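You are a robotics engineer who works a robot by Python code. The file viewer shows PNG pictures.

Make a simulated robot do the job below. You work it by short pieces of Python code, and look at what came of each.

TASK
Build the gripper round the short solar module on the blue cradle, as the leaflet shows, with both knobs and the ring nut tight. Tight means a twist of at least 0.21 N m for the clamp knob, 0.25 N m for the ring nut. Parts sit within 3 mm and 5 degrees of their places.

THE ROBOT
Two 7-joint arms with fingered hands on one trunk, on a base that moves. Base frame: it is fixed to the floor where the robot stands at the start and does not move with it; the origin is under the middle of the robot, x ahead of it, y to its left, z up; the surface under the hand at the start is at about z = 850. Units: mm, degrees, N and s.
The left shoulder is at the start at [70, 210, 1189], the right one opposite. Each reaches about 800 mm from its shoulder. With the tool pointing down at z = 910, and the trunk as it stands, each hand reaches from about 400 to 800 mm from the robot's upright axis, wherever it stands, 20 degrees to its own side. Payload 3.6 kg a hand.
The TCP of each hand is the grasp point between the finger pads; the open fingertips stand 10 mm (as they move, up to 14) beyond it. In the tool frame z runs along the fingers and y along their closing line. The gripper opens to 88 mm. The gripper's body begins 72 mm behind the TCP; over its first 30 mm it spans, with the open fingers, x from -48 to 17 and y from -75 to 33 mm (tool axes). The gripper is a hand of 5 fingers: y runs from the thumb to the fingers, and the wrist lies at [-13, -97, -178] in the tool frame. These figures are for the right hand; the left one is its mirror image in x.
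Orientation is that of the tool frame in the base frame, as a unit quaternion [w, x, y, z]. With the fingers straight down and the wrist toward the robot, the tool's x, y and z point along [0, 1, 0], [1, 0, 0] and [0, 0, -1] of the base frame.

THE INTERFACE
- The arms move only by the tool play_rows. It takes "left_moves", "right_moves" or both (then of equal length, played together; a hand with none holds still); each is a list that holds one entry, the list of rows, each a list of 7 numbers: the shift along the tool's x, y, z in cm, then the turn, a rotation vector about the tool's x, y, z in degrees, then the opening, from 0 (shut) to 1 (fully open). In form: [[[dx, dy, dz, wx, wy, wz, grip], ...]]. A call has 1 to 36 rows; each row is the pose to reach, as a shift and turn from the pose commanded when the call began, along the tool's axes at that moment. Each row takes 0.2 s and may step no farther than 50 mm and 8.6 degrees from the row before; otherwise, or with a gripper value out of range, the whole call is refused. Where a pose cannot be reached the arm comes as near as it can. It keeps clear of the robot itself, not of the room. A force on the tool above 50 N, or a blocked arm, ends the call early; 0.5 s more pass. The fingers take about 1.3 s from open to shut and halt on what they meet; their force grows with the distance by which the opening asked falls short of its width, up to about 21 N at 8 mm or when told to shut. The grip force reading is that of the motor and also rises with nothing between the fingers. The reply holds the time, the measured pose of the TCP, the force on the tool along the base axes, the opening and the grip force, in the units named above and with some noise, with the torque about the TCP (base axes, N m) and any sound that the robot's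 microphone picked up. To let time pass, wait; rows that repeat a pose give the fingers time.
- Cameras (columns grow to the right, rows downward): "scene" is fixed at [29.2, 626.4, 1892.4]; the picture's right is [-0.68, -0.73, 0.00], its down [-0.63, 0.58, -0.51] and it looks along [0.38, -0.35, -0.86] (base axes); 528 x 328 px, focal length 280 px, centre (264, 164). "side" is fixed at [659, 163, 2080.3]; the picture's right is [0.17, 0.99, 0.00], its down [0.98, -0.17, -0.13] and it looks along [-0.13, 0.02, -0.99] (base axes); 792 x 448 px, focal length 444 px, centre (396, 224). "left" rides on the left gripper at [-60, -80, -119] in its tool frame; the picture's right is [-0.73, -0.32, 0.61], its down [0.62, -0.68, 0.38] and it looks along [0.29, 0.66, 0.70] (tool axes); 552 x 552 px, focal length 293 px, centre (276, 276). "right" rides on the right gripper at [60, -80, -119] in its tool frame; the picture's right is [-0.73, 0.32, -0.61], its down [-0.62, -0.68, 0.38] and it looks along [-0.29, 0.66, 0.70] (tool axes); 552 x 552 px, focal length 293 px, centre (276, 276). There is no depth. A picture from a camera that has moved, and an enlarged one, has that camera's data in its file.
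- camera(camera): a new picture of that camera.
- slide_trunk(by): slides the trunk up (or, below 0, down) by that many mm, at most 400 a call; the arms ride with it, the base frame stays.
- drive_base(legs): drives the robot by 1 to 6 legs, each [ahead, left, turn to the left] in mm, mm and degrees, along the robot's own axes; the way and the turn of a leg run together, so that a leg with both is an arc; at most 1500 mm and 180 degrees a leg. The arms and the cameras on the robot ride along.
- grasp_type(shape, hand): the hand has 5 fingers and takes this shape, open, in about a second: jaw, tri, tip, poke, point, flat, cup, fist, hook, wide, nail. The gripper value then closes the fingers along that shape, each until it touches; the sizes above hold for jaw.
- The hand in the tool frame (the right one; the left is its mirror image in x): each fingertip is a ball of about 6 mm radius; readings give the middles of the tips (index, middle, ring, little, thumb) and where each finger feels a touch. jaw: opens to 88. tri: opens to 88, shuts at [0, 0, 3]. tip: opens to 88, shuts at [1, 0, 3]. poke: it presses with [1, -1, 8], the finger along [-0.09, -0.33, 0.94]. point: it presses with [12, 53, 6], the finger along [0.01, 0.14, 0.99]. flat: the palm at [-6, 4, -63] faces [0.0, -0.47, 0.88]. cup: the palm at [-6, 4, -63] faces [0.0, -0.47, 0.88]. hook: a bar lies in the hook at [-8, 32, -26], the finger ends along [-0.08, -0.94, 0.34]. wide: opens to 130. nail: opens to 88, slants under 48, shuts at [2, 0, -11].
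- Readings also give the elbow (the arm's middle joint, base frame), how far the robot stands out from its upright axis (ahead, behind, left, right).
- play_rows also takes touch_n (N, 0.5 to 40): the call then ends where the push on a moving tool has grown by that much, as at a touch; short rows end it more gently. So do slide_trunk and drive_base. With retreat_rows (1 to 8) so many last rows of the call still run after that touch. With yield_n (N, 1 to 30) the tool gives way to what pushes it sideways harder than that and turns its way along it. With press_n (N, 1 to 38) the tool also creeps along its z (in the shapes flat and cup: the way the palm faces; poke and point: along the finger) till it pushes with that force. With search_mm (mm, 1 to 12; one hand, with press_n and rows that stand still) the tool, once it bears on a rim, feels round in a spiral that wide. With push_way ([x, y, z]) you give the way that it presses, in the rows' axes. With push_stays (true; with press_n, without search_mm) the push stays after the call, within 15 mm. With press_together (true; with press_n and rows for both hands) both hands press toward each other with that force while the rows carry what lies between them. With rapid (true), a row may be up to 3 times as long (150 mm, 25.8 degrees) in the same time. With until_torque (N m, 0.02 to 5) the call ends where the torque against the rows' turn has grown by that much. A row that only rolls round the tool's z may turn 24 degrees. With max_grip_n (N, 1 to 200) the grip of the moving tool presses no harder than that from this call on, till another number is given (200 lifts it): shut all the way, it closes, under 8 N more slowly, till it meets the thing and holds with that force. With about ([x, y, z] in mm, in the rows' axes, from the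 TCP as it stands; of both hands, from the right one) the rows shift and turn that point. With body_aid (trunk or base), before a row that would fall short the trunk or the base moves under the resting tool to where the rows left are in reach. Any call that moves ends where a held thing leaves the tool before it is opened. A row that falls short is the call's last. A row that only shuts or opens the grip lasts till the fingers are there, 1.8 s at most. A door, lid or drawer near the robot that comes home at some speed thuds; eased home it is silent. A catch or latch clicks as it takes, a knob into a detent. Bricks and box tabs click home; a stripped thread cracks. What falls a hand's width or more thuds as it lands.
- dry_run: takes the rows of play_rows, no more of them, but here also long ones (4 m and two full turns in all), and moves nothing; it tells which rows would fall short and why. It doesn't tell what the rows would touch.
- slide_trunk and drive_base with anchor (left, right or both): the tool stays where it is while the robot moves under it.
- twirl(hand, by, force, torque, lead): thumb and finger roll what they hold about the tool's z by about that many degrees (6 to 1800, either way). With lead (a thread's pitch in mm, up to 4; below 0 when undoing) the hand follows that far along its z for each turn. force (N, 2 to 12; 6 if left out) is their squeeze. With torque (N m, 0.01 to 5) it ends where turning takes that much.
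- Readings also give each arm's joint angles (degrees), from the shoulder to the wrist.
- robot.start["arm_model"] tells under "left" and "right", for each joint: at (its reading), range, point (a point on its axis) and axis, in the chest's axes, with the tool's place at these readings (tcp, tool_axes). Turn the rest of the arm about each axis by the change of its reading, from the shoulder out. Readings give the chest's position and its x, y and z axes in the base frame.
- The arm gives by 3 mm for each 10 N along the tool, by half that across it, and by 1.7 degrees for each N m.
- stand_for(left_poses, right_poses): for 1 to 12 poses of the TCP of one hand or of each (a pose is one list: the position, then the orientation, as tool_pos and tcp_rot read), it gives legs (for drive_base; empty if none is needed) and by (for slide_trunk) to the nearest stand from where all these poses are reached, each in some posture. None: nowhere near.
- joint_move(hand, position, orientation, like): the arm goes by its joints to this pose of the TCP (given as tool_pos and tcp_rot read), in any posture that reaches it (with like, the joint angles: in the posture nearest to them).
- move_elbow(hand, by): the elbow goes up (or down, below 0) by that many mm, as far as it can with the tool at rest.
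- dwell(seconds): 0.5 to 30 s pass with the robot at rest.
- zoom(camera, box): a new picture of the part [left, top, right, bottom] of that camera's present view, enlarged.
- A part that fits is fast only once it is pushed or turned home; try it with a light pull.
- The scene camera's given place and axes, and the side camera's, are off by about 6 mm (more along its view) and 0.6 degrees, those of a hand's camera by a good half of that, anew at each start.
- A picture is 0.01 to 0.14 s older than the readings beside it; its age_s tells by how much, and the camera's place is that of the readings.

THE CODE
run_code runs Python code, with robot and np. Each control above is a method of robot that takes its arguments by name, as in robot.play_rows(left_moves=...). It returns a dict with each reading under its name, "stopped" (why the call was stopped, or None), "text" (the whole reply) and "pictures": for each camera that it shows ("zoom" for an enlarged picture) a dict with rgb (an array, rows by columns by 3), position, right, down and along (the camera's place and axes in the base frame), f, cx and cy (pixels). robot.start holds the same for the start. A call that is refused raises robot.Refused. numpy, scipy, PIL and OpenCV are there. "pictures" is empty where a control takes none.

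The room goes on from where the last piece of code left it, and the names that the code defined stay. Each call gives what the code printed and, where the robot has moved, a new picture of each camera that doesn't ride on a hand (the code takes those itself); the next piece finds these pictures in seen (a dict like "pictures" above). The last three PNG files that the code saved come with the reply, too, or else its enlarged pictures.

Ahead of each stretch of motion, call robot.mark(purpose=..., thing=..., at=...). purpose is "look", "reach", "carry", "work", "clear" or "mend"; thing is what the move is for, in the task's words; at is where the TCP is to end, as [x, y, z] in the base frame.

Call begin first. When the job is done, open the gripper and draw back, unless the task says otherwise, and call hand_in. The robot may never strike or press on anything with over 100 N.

Request:
begin()

```text
The code runs in /workdir/runs/start0.
clock: 0.0
left_tool_pos: [460.3, 246.8, 1269.4]
left_tcp_rot: [0.0, 0.707, 0.707, 0.0]
left_ft_force: [0.9, 0.2, -0.2]
left_wrist_torque: [-0.01, -0.03, 0.01]
left_width: 87.7
left_grasp_force: 0.0
left_shape: jaw
left_fingertips: [[-4.4, 49.4, 1.5], [9.5, 50.0, 3.7], [22.9, 50.2, 0.2], [36.3, 47.5, -15.5], [0.8, -50.0, 1.1]]
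left_joint angles: [-7.8, 132.4, 36.3, 109.8, 113.4, -66.2, 43.2]
left_elbow: [122.1, 427.4, 1407.0]
right_tool_pos: [548.1, -222.9, 1235.6]
right_tcp_rot: [-0.001, 0.706, 0.708, 0.0]
right_ft_force: [-0.4, 0.1, 0.1]
right_wrist_torque: [-0.01, -0.01, 0.02]
right_width: 87.6
right_grasp_force: 0.1
right_shape: jaw
right_fingertips: [[5.3, 49.0, 1.9], [-8.8, 49.4, 3.0], [-23.2, 50.6, -0.1], [-36.4, 47.6, -16.7], [-0.4, -49.4, 0.9]]
right_joint angles: [127.7, 50.0, -99.6, 96.9, 89.4, -80.9, 47.0]
right_elbow: [246.5, -425.4, 1319.5]
trunk travel left (down, up): [-725.0, 215.0]
robot x, y, heading: [2.1, -2.4, -0.4]
stands out: [612.0, 267.0, 504.0, 497.0]
chest position: [2.0, -0.4, 1189.5]
chest axes: [[1.0, 0.0, -0.0023], [0.0, 1.0, -0.0001], [0.0023, 0.0001, 1.0]]
at 0 s; pictures: scene, side
```

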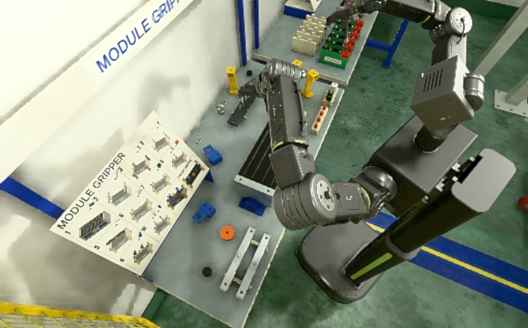

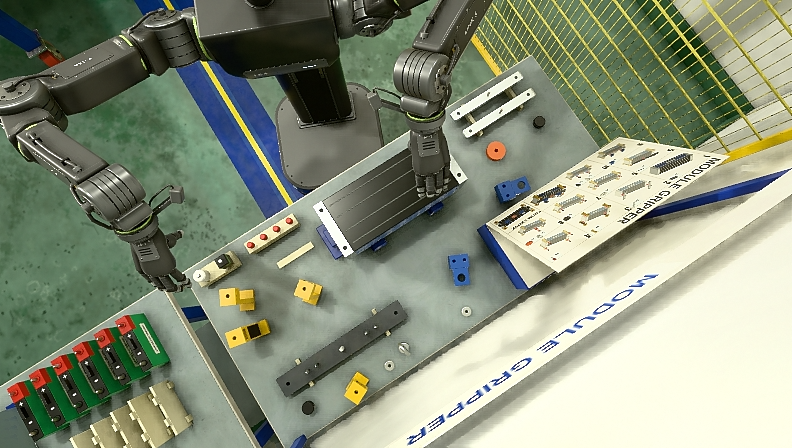

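```python
from PIL import Image
import json
print(robot.start.keys())
print(robot.start['arm_model'])
def save(p,name):
    Image.fromarray(np.asarray(p['rgb']).astype(np.uint8)).save(name)
r=robot.zoom(camera='scene',box=[40,100,220,290])
print(r['text'])
z=r['pictures']['zoom']; print({k:v for k,v in z.items() if k!='rgb'}, z['rgb'].shape)
save(z,'a.png')
r=robot.zoom(camera='side',box=[480,125,730,285])
save(r['pictures']['zoom'],'b.png')
```

```text
dict_keys(['stopped', 'text', 'clock', 'left_tool_pos', 'left_tcp_rot', 'left_ft_force', 'left_wrist_torque', 'left_width', 'left_grasp_force', 'left_shape', 'left_fingertips', 'left_joint angles', 'left_elbow', 'right_tool_pos', 'right_tcp_rot', 'right_ft_force', 'right_wrist_torque', 'right_width', 'right_grasp_force', 'right_shape', 'right_fingertips', 'right_joint angles', 'right_elbow', 'trunk travel left (down, up)', 'robot x, y, heading', 'stands out', 'chest position', 'chest axes', 'pictures', 'arm_model'])
{'left': {'at': [-7.76, 132.45, 36.33, 109.77, 113.37, -66.15, 43.23], 'range': [[-66.0, 170.0], [-23.0, 147.0], [-147.0, 147.0], [2.0, 144.0], [-164.0, 164.0], [-81.0, 81.0], [-172.0, 172.0]], 'point': [[67.3, 142.3, 0.3], [67.3, 210.2, 0.3], [75.5, 278.1, 61.9], [119.7, 424.9, 215.0], [202.9, 382.9, 244.1], [356.5, 259.0, 260.1], [389.8, 259.0, 216.3]], 'axis': [[0.0, -1.0, -0.0001], [0.9911, 0.0, -0.1328], [-0.0896, -0.7379, -0.669], [0.5083, 0.5437, -0.6678], [-0.7758, 0.6258, -0.0809], [-0.5449, -0.729, -0.4143], [-0.6047, -0.0006, 0.7965]], 'slides': [False, False, False, False, False, False, False], 'tcp': [454.0, 246.5, 82.6], 'tool_axes': [[-0.0008, 1.0, 0.0002], [1.0, 0.0008, 0.0036], [0.0036, 0.0002, -1.0]]}, 'right': {'at': [127.75, 49.96, -99.62, 96.92, 89.35, -80.9, 47.04], 'range': [[-66.0, 170.0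], [-23.0, 147.0], [-147.0, 147.0], [2.0, 144.0], [-164.0, 164.0], [-81.0, 81.0], [-172.0, 172.0]], 'point': [[67.3, -142.4, 0.3], [67.3, -210.4, 0.3], [114.0, -280.8, 36.6], [243.4, -426.7, 131.1], [319.4, -379.4, 169.9], [444.6, -236.4, 225.7], [477.9, -236.4, 181.8]], 'axis': [[0.0, -1.0, -0.0001], [0.614, 0.0, -0.7893], [0.5078, -0.7656, 0.395], [-0.5043, 0.1075, 0.8568], [0.6322, 0.7219, 0.2815], [0.5825, -0.6824, 0.4417], [0.6044, 0.0003, -0.7967]], 'slides': [False, False, False, False, False, False, False], 'tcp': [542.1, -223.7, 48.2], 'tool_axes': [[0.0007, 1.0, 0.001], [1.0, -0.0007, 0.0033], [0.0033, 0.001, -1.0]]}}
1.73 times; it has an f, cx and cy of its own
{'position': array([  29.2,  626.4, 1892.4]), 'right': array([-0.6784, -0.7347,  0.    ]), 'down': array([-0.6303,  0.582 , -0.5138]), 'along': array([ 0.3775, -0.3486, -0.8579]), 'f': 482.9, 'cx': 455.7, 'cy': 110.5, 'age_s': 0.046} (328, 528, 3)
at 0 s; pictures: a.png, b.png
```

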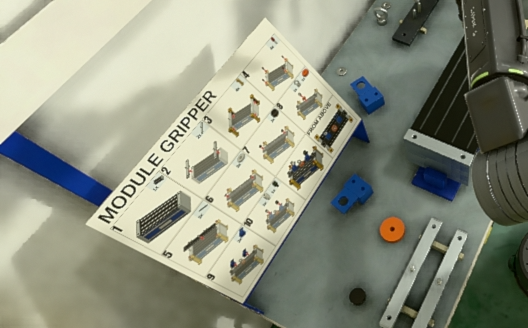

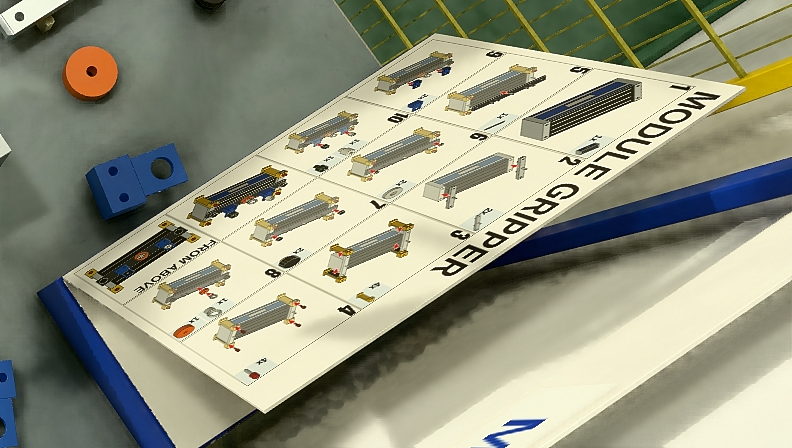

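```python
import cv2
def ray(p,u,v):
    d=np.array(p['along'])+np.array(p['right'])*(u-p['cx'])/p['f']+np.array(p['down'])*(v-p['cy'])/p['f']
    return np.array(p['position'],float), d/np.linalg.norm(d)
def atz(p,u,v,z):
    o,d=ray(p,u,v); return o+d*(z-o[2])/d[2]
def proj(p,X):
    X=np.asarray(X,float)-np.array(p['position'])
    zc=X@np.array(p['along'])
    return np.stack([p['cx']+p['f']*(X@np.array(p['right']))/zc, p['cy']+p['f']*(X@np.array(p['down']))/zc],-1)
def tri(obs):
    A=np.zeros((3,3));b=np.zeros(3)
    for p,u,v in obs:
        o,d=ray(p,u,v);M=np.eye(3)-np.outer(d,d);A+=M;b+=M@o
    X=np.linalg.solve(A,b)
    return X,[np.round(proj(p,X)-[u,v],1) for p,u,v in obs]
S0=robot.start['pictures']['side']; C0=robot.start['pictures']['scene']
def mosaic(cam,box,s=6):
    W,H={'side':(792,448),'scene':(528,328),'left':(552,552),'right':(552,552)}[cam]
    base=robot.camera(camera=cam)['pictures'][cam]
    l,t,r_,b=box
    out=np.zeros((int((b-t)*s),int((r_-l)*s),3),np.uint8)
    P=dict(base); P['f']=base['f']*s; P['cx']=(base['cx']-l)*s; P['cy']=(base['cy']-t)*s
    w,h=W/s,H/s
    y=t
    while y<b:
        x=l
        while x<r_:
            x0=min(x,W-w);y0=min(y,H-h)
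            z=robot.zoom(camera=cam,box=[x0,y0,x0+w,y0+h])['pictures']['zoom']
            k=P['f']/z['f']
            M=np.array([[k,0,P['cx']-k*z['cx']],[0,k,P['cy']-k*z['cy']]])
            im=cv2.warpAffine(np.asarray(z['rgb']),M,(out.shape[1],out.shape[0]),flags=cv2.INTER_CUBIC)
            m=cv2.warpAffine(np.ones(z['rgb'].shape[:2],np.uint8)*255,M,(out.shape[1],out.shape[0]))
            m=cv2.erode(m,np.ones((5,5),np.uint8))>250
            out[m]=im[m]
            x+=w-2
        y+=h-2
    P['rgb']=out
    return P
ML=mosaic('side',[470,120,740,290])
MC=mosaic('scene',[40,100,220,290])
save(ML,'a.png');save(MC,'b.png')
```

```text
at 0 s; pictures: a.png, b.png
```

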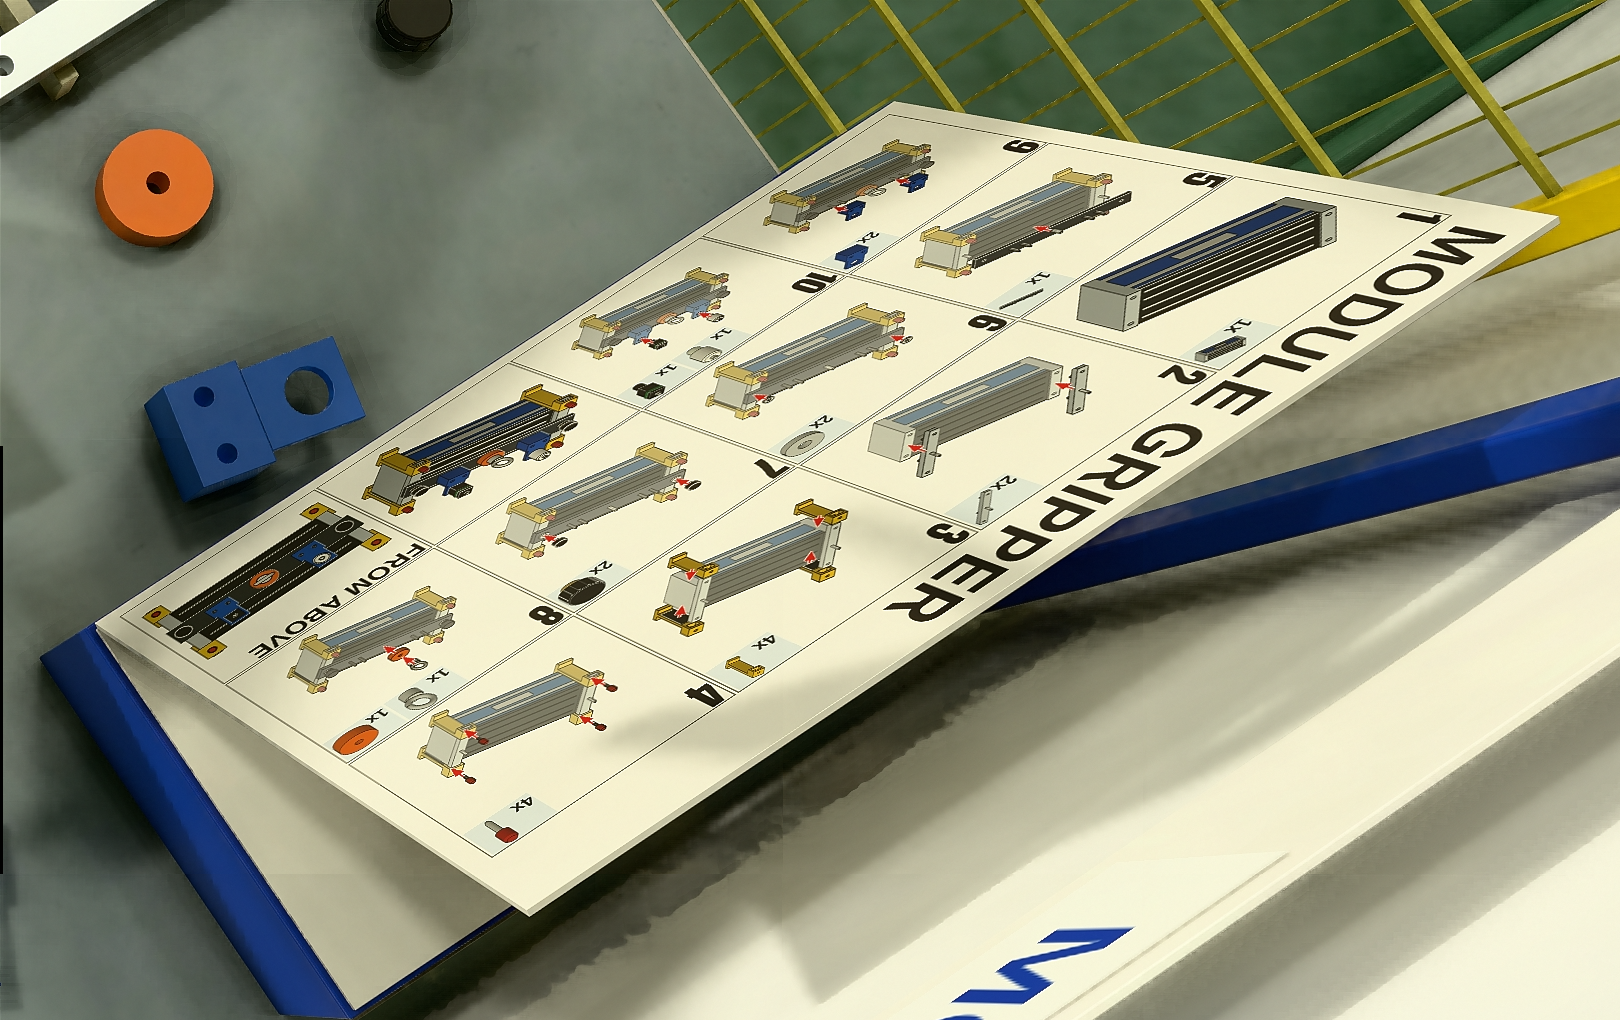

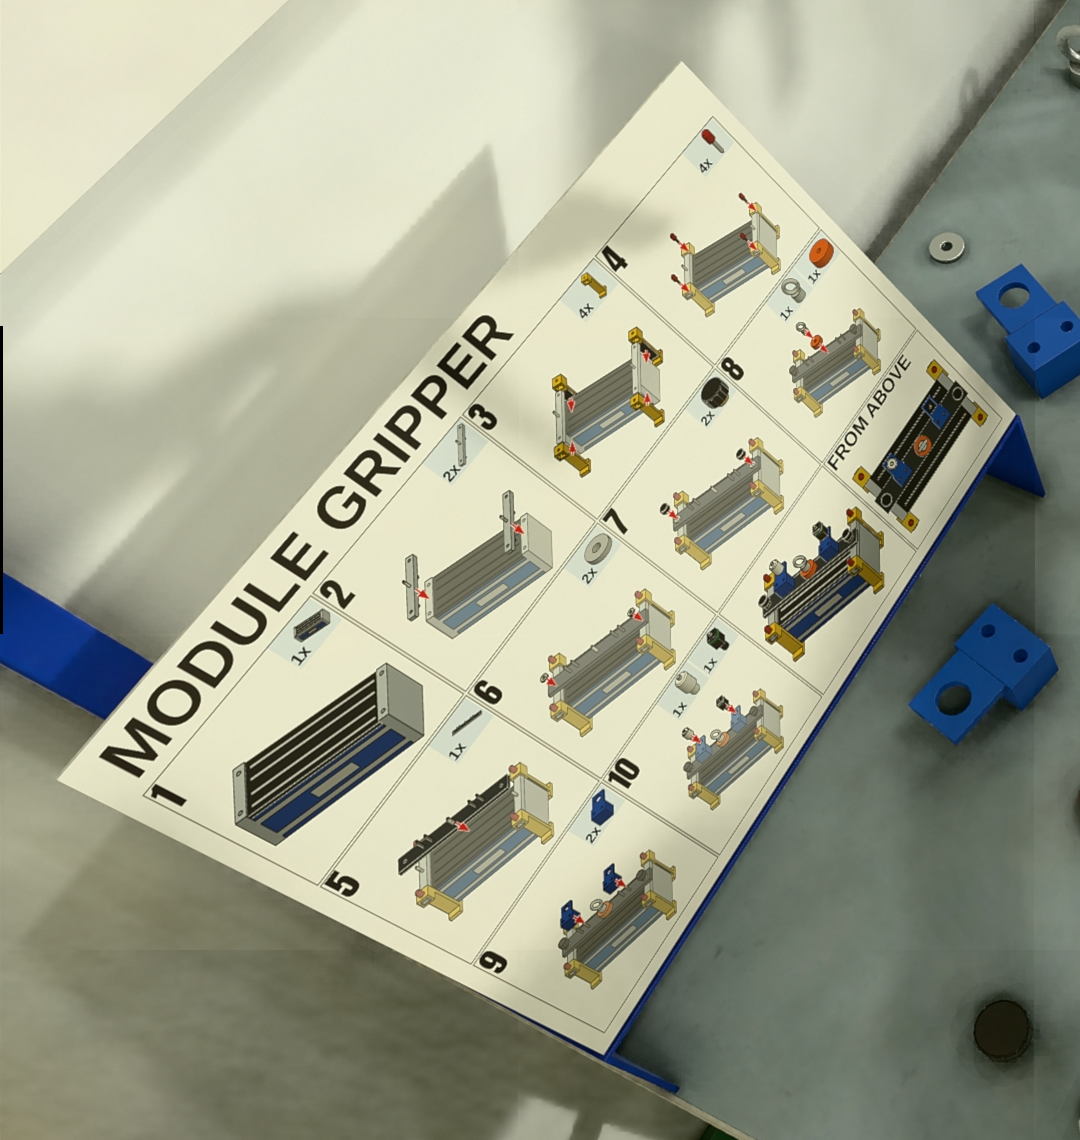

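```python
cs=[(1559,217),(529,910),(95,625),(896,101)]
cc=[(58,778),(682,62),(1017,415),(606,1054)]
for a,b in zip(cs,cc): print(tri([(ML,*a),(MC,*b)]))
W,H=2000,1500
dst=np.float32([[0,0],[W,0],[W,H],[0,H]])
LS=cv2.warpPerspective(ML['rgb'],cv2.getPerspectiveTransform(np.float32(cs),dst),(W,H),flags=cv2.INTER_CUBIC)
LC=cv2.warpPerspective(MC['rgb'],cv2.getPerspectiveTransform(np.float32(cc),dst),(W,H),flags=cv2.INTER_CUBIC)
Image.fromarray(LS).save('a.png');Image.fromarray(LC).save('b.png')
```

```text
(array([ 531.8224769,  858.5085848, 1230.1037436]), [array([21.4,  1.4]), array([18.1, -0.9])])
(array([ 695.99096485,  474.38472934, 1228.29709253]), [array([12.4,  4.2]), array([8.2, 0.5])])
(array([559.19412134, 414.81483854, 964.72480124]), [array([9.2, 3.8]), array([ 6.8, -0.5])])
(array([394.42336744, 801.14750125, 968.27951606]), [array([14. ,  2.8]), array([12.2, -1.8])])
at 0 s; pictures: a.png, b.png
```

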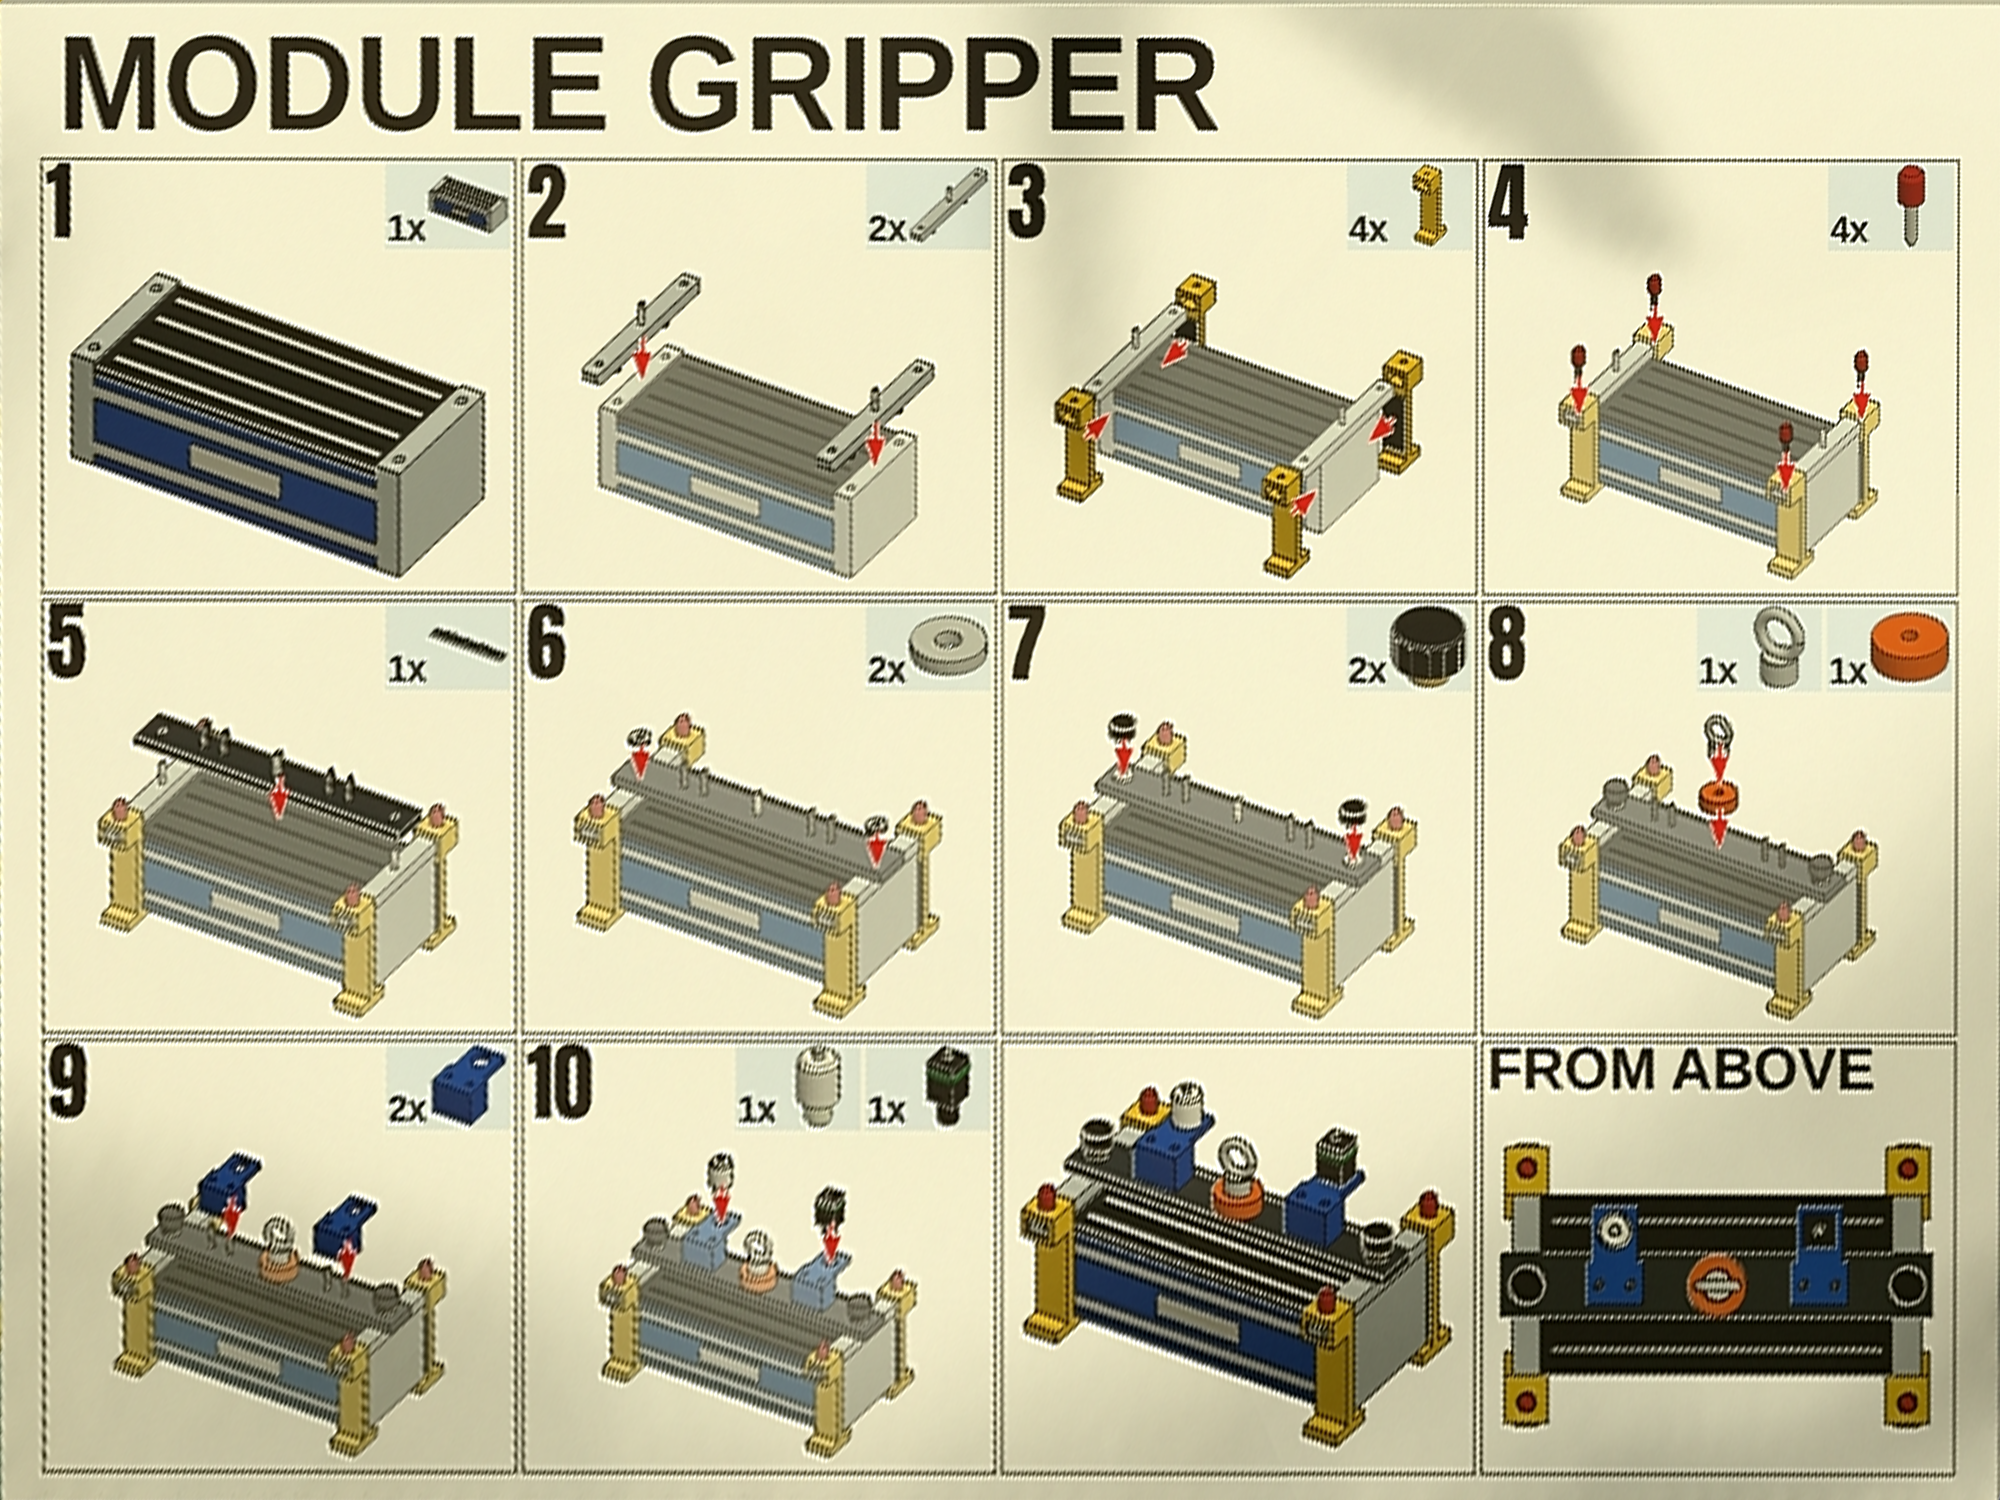

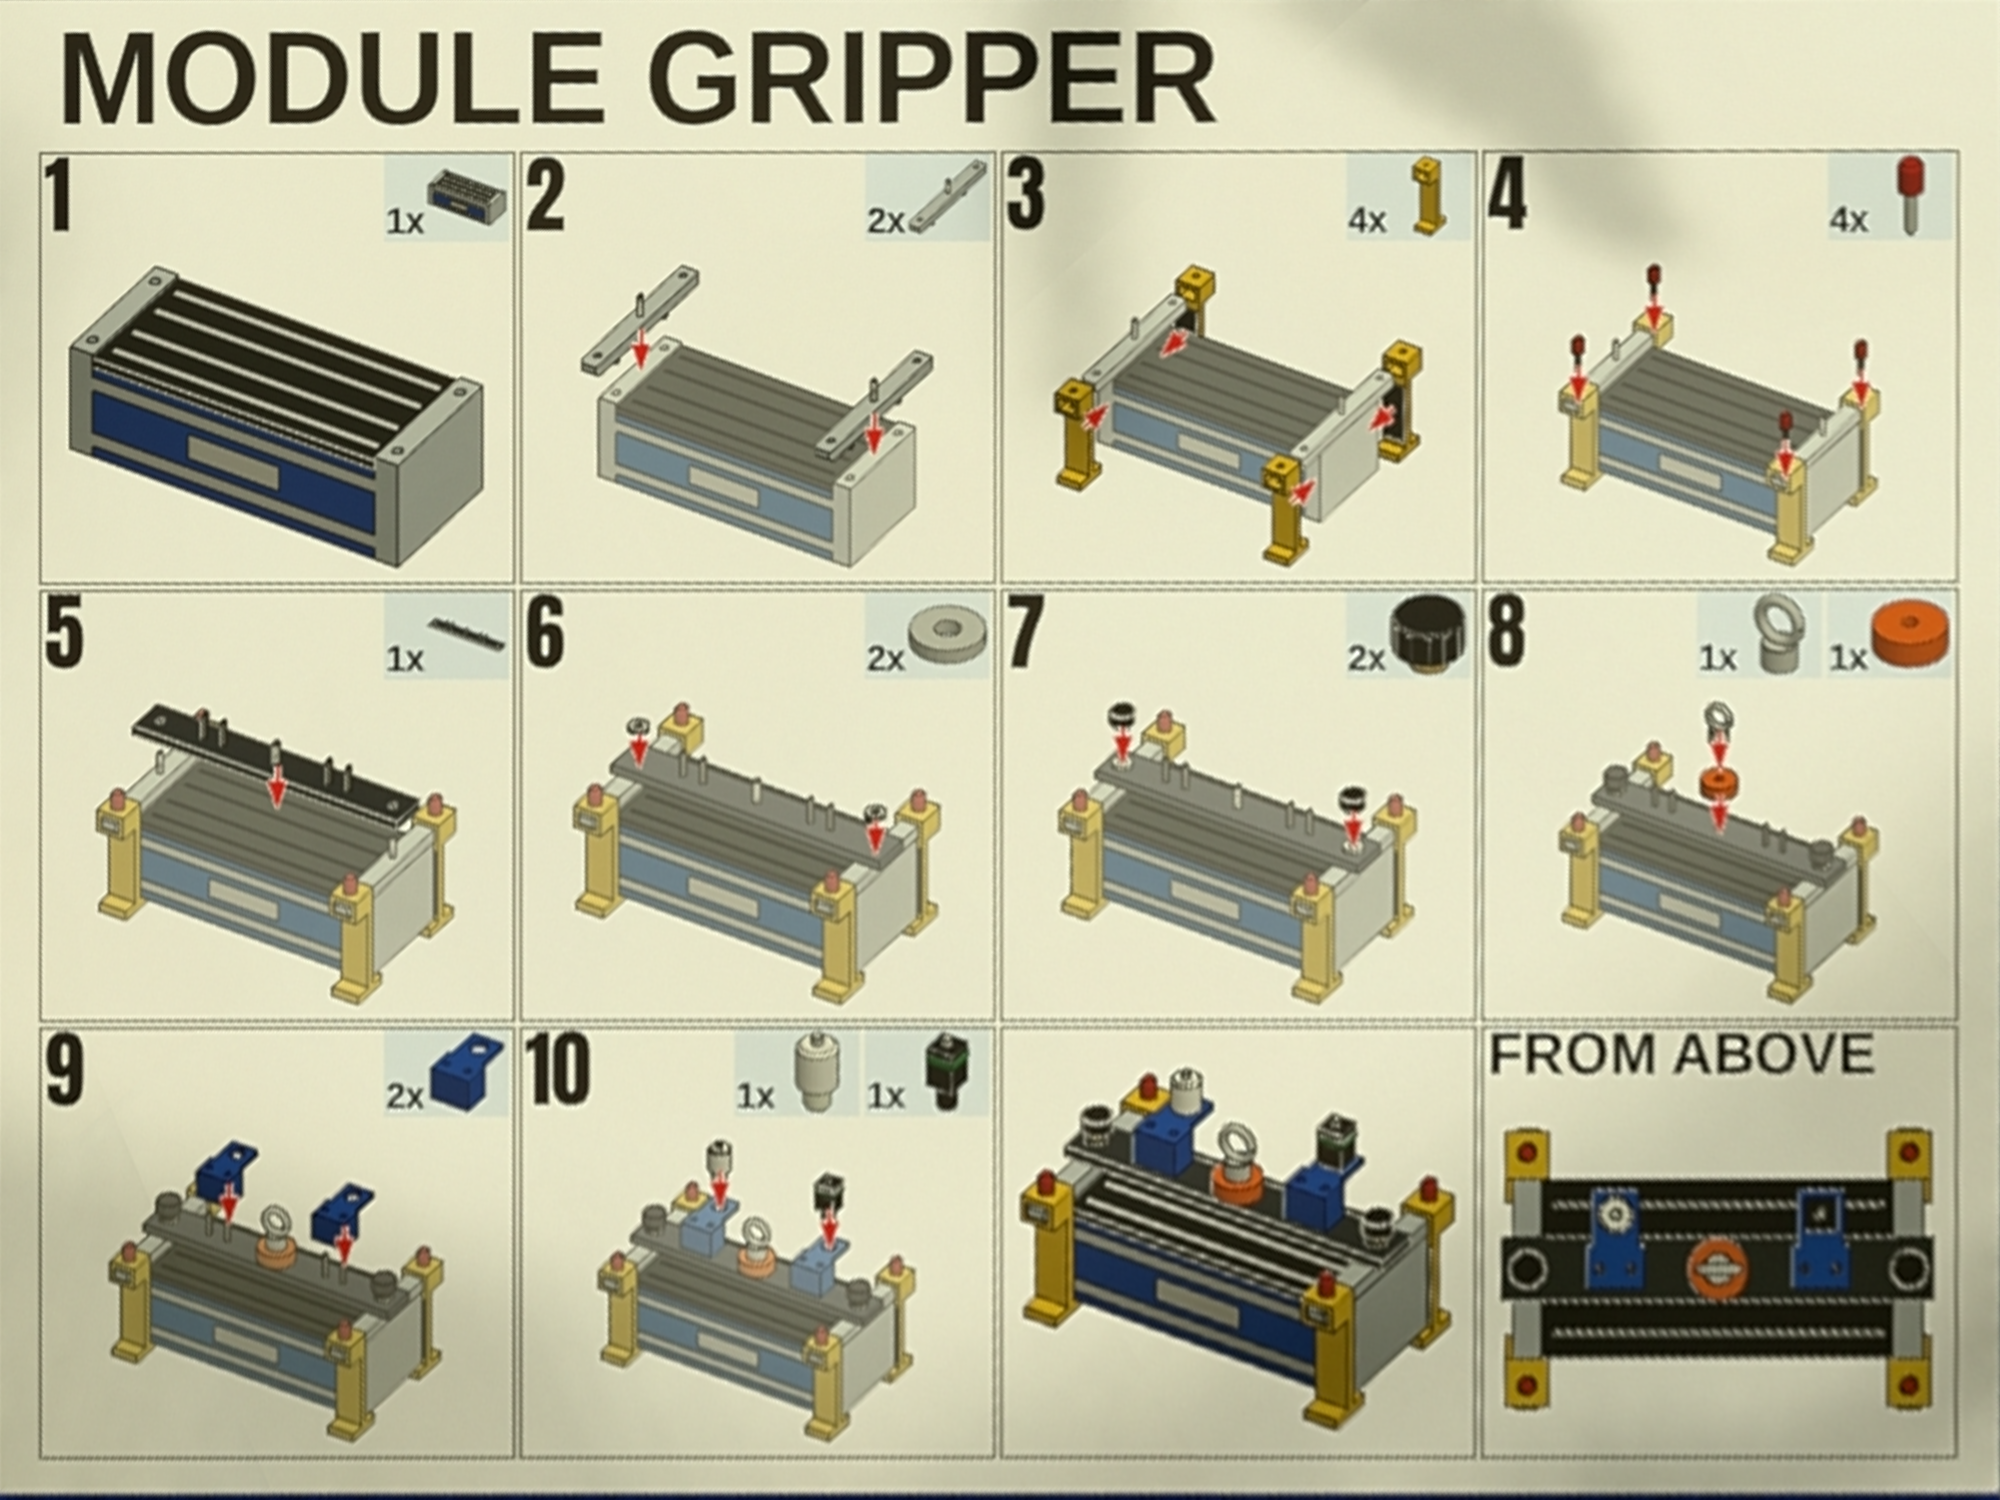

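```python
MS=mosaic('side',[180,40,600,448])
MC=mosaic('scene',[170,40,360,328])
def crop(P,box,name=None,k=1):
    l,t,r_,b=box
    im=Image.fromarray(np.asarray(P['rgb'])).crop(box)
    if k!=1: im=im.resize((int((r_-l)*k),int((b-t)*k)),Image.BICUBIC)
    Q=dict(P);Q['rgb']=np.asarray(im);Q['f']=P['f']*k;Q['cx']=(P['cx']-l)*k;Q['cy']=(P['cy']-t)*k
    if name: im.save(name)
    return Q
A=crop(MS,(0,900,1600,2448),'a.png')
B=crop(MS,(700,100,2400,1700),'b.png')
save(MC,'c.png')
```

```text
at 0 s; pictures: a.png, b.png, c.png
```

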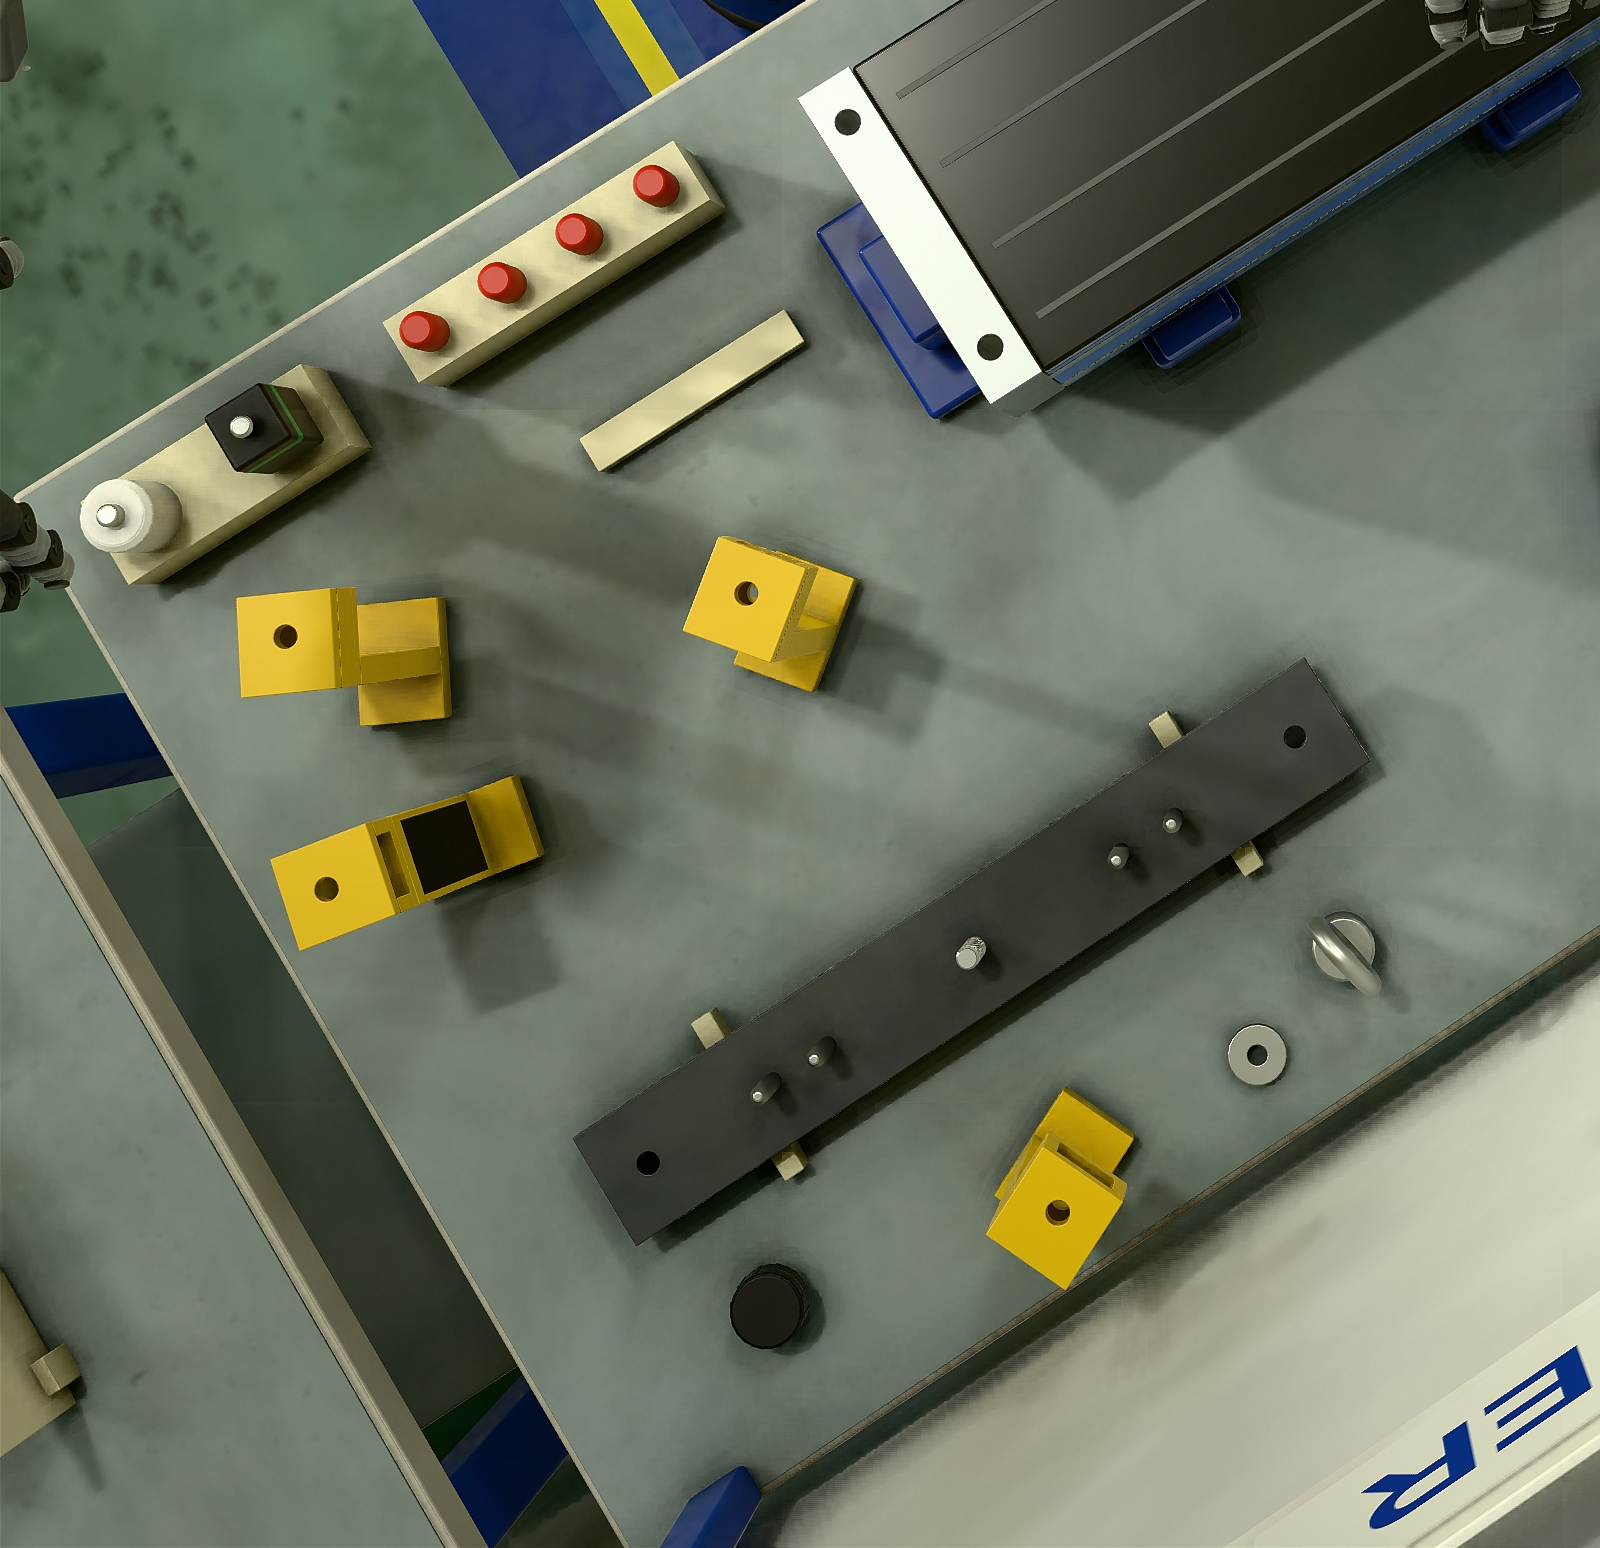

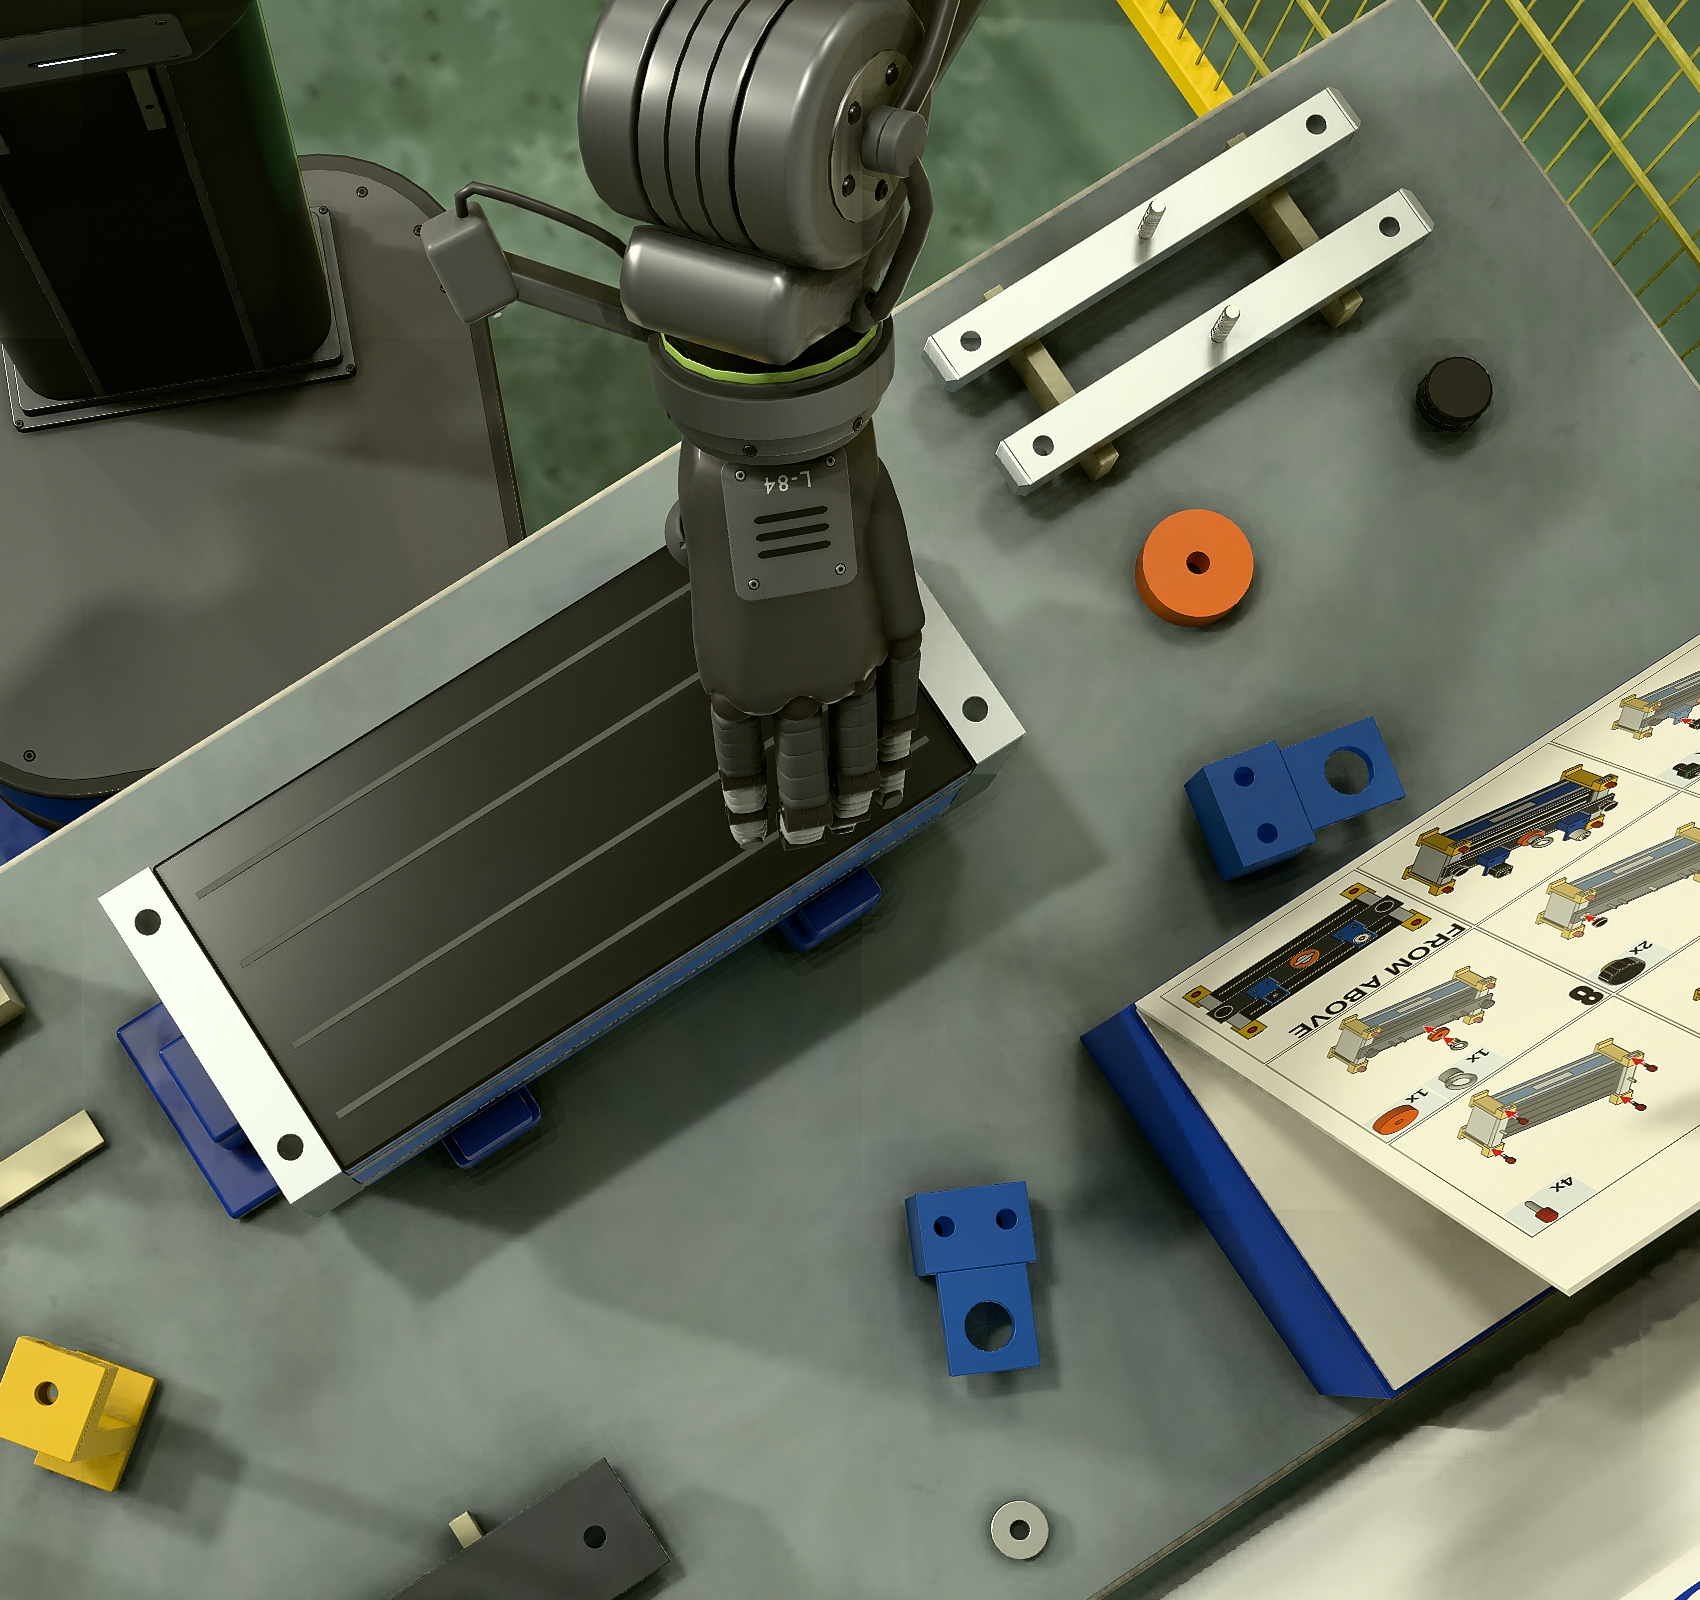

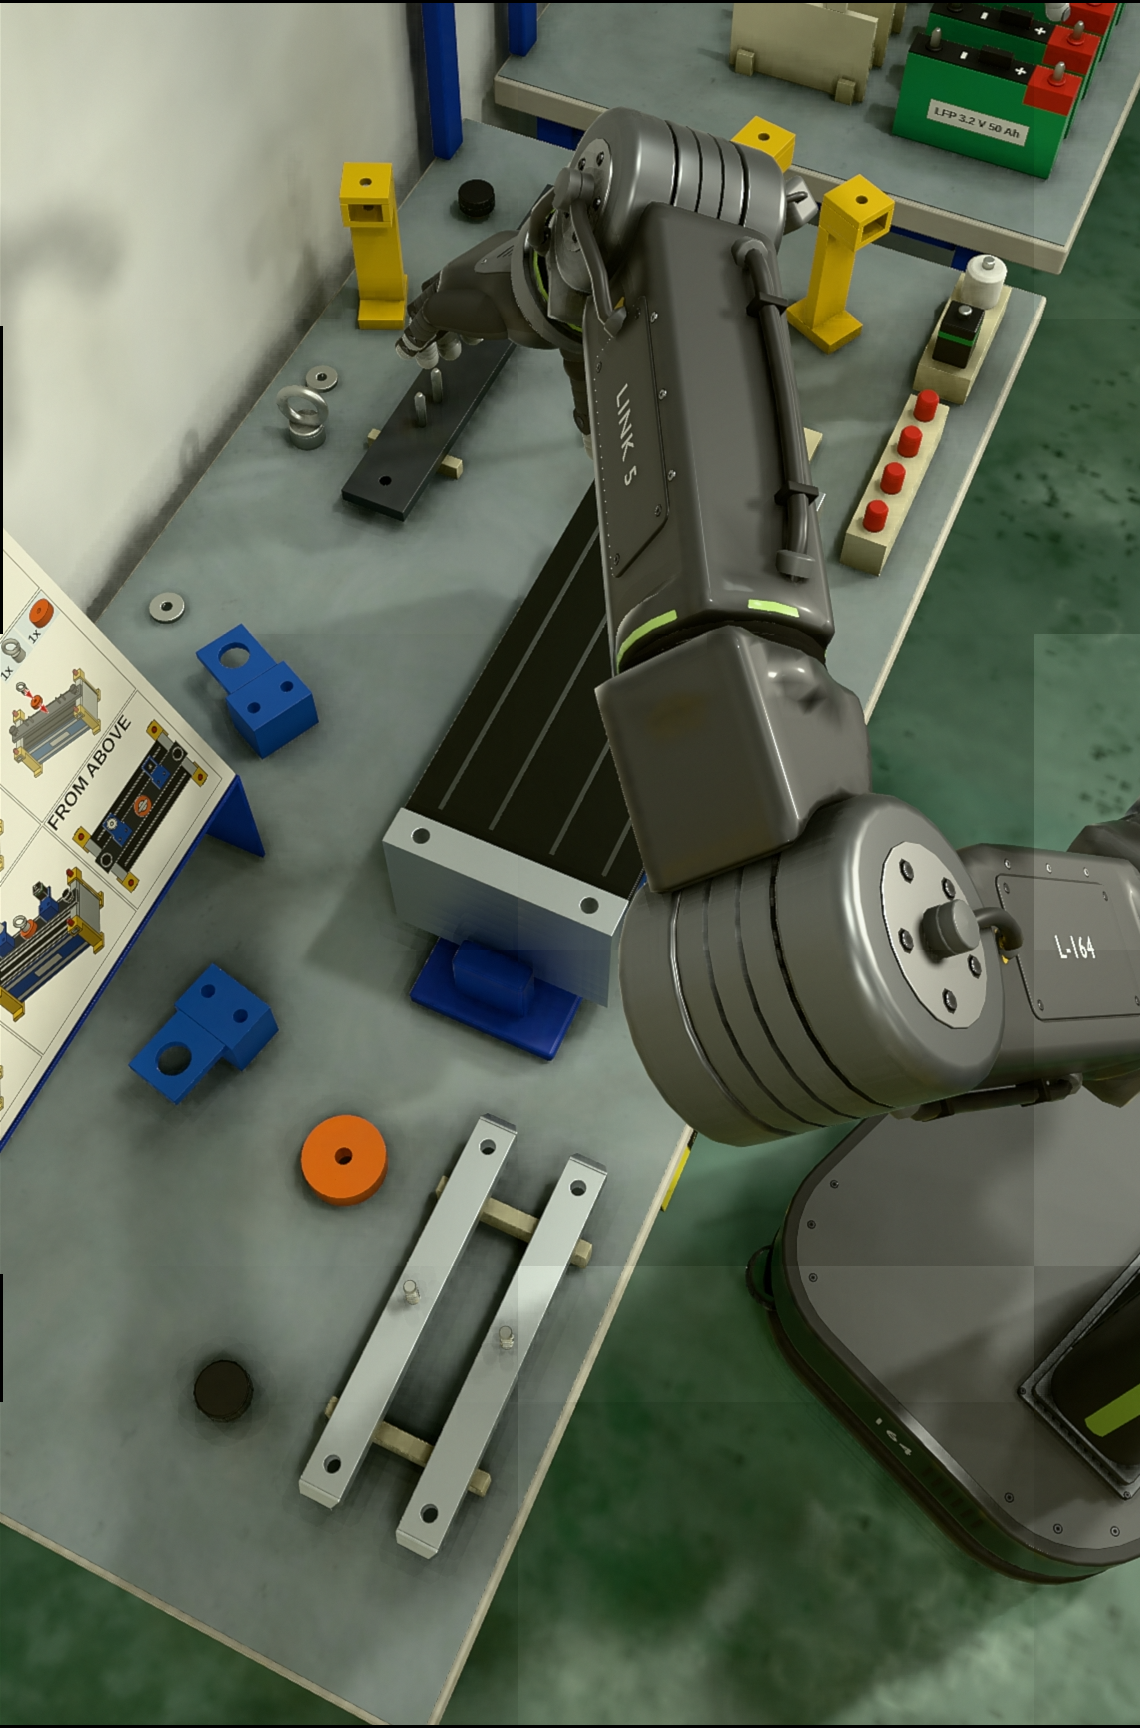

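```python
HL=mosaic('left',[0,0,552,552],3)
HR=mosaic('right',[0,0,552,552],3)
save(HL,'a.png');save(HR,'b.png')
for P in (HL,HR,MS,MC): print({k:v for k,v in P.items() if k!='rgb'})
```

```text
{'position': array([ 378.8,  187.8, 1389.6]), 'right': array([-0.3234, -0.7267, -0.6061]), 'down': array([-0.6823,  0.6229, -0.3827]), 'along': array([ 0.6557,  0.2899, -0.6972]), 'f': 879.0, 'cx': 828.0, 'cy': 828.0, 'age_s': 0.024}
{'position': array([ 466.7, -162.7, 1355.1]), 'right': array([ 0.3217, -0.7264,  0.6073]), 'down': array([-0.682 , -0.6227, -0.3836]), 'along': array([ 0.6568, -0.2907, -0.6957]), 'f': 879.0, 'cx': 828.0, 'cy': 828.0, 'age_s': 0.042}
{'position': array([ 659. ,  163. , 2080.3]), 'right': array([0.1694, 0.9855, 0.    ]), 'down': array([ 0.9775, -0.168 , -0.1272]), 'along': array([-0.1254,  0.0215, -0.9919]), 'f': 2665.8, 'cx': 1296.0, 'cy': 1104.0, 'age_s': 0.043}
{'position': array([  29.2,  626.4, 1892.4]), 'right': array([-0.6784, -0.7347,  0.    ]), 'down': array([-0.6303,  0.582 , -0.5138]), 'along': array([ 0.3775, -0.3486, -0.8579]), 'f': 1678.1999999999998, 'cx': 564.0, 'cy': 744.0, 'age_s': 0.046}
at 0 s; pictures: a.png, b.png
```

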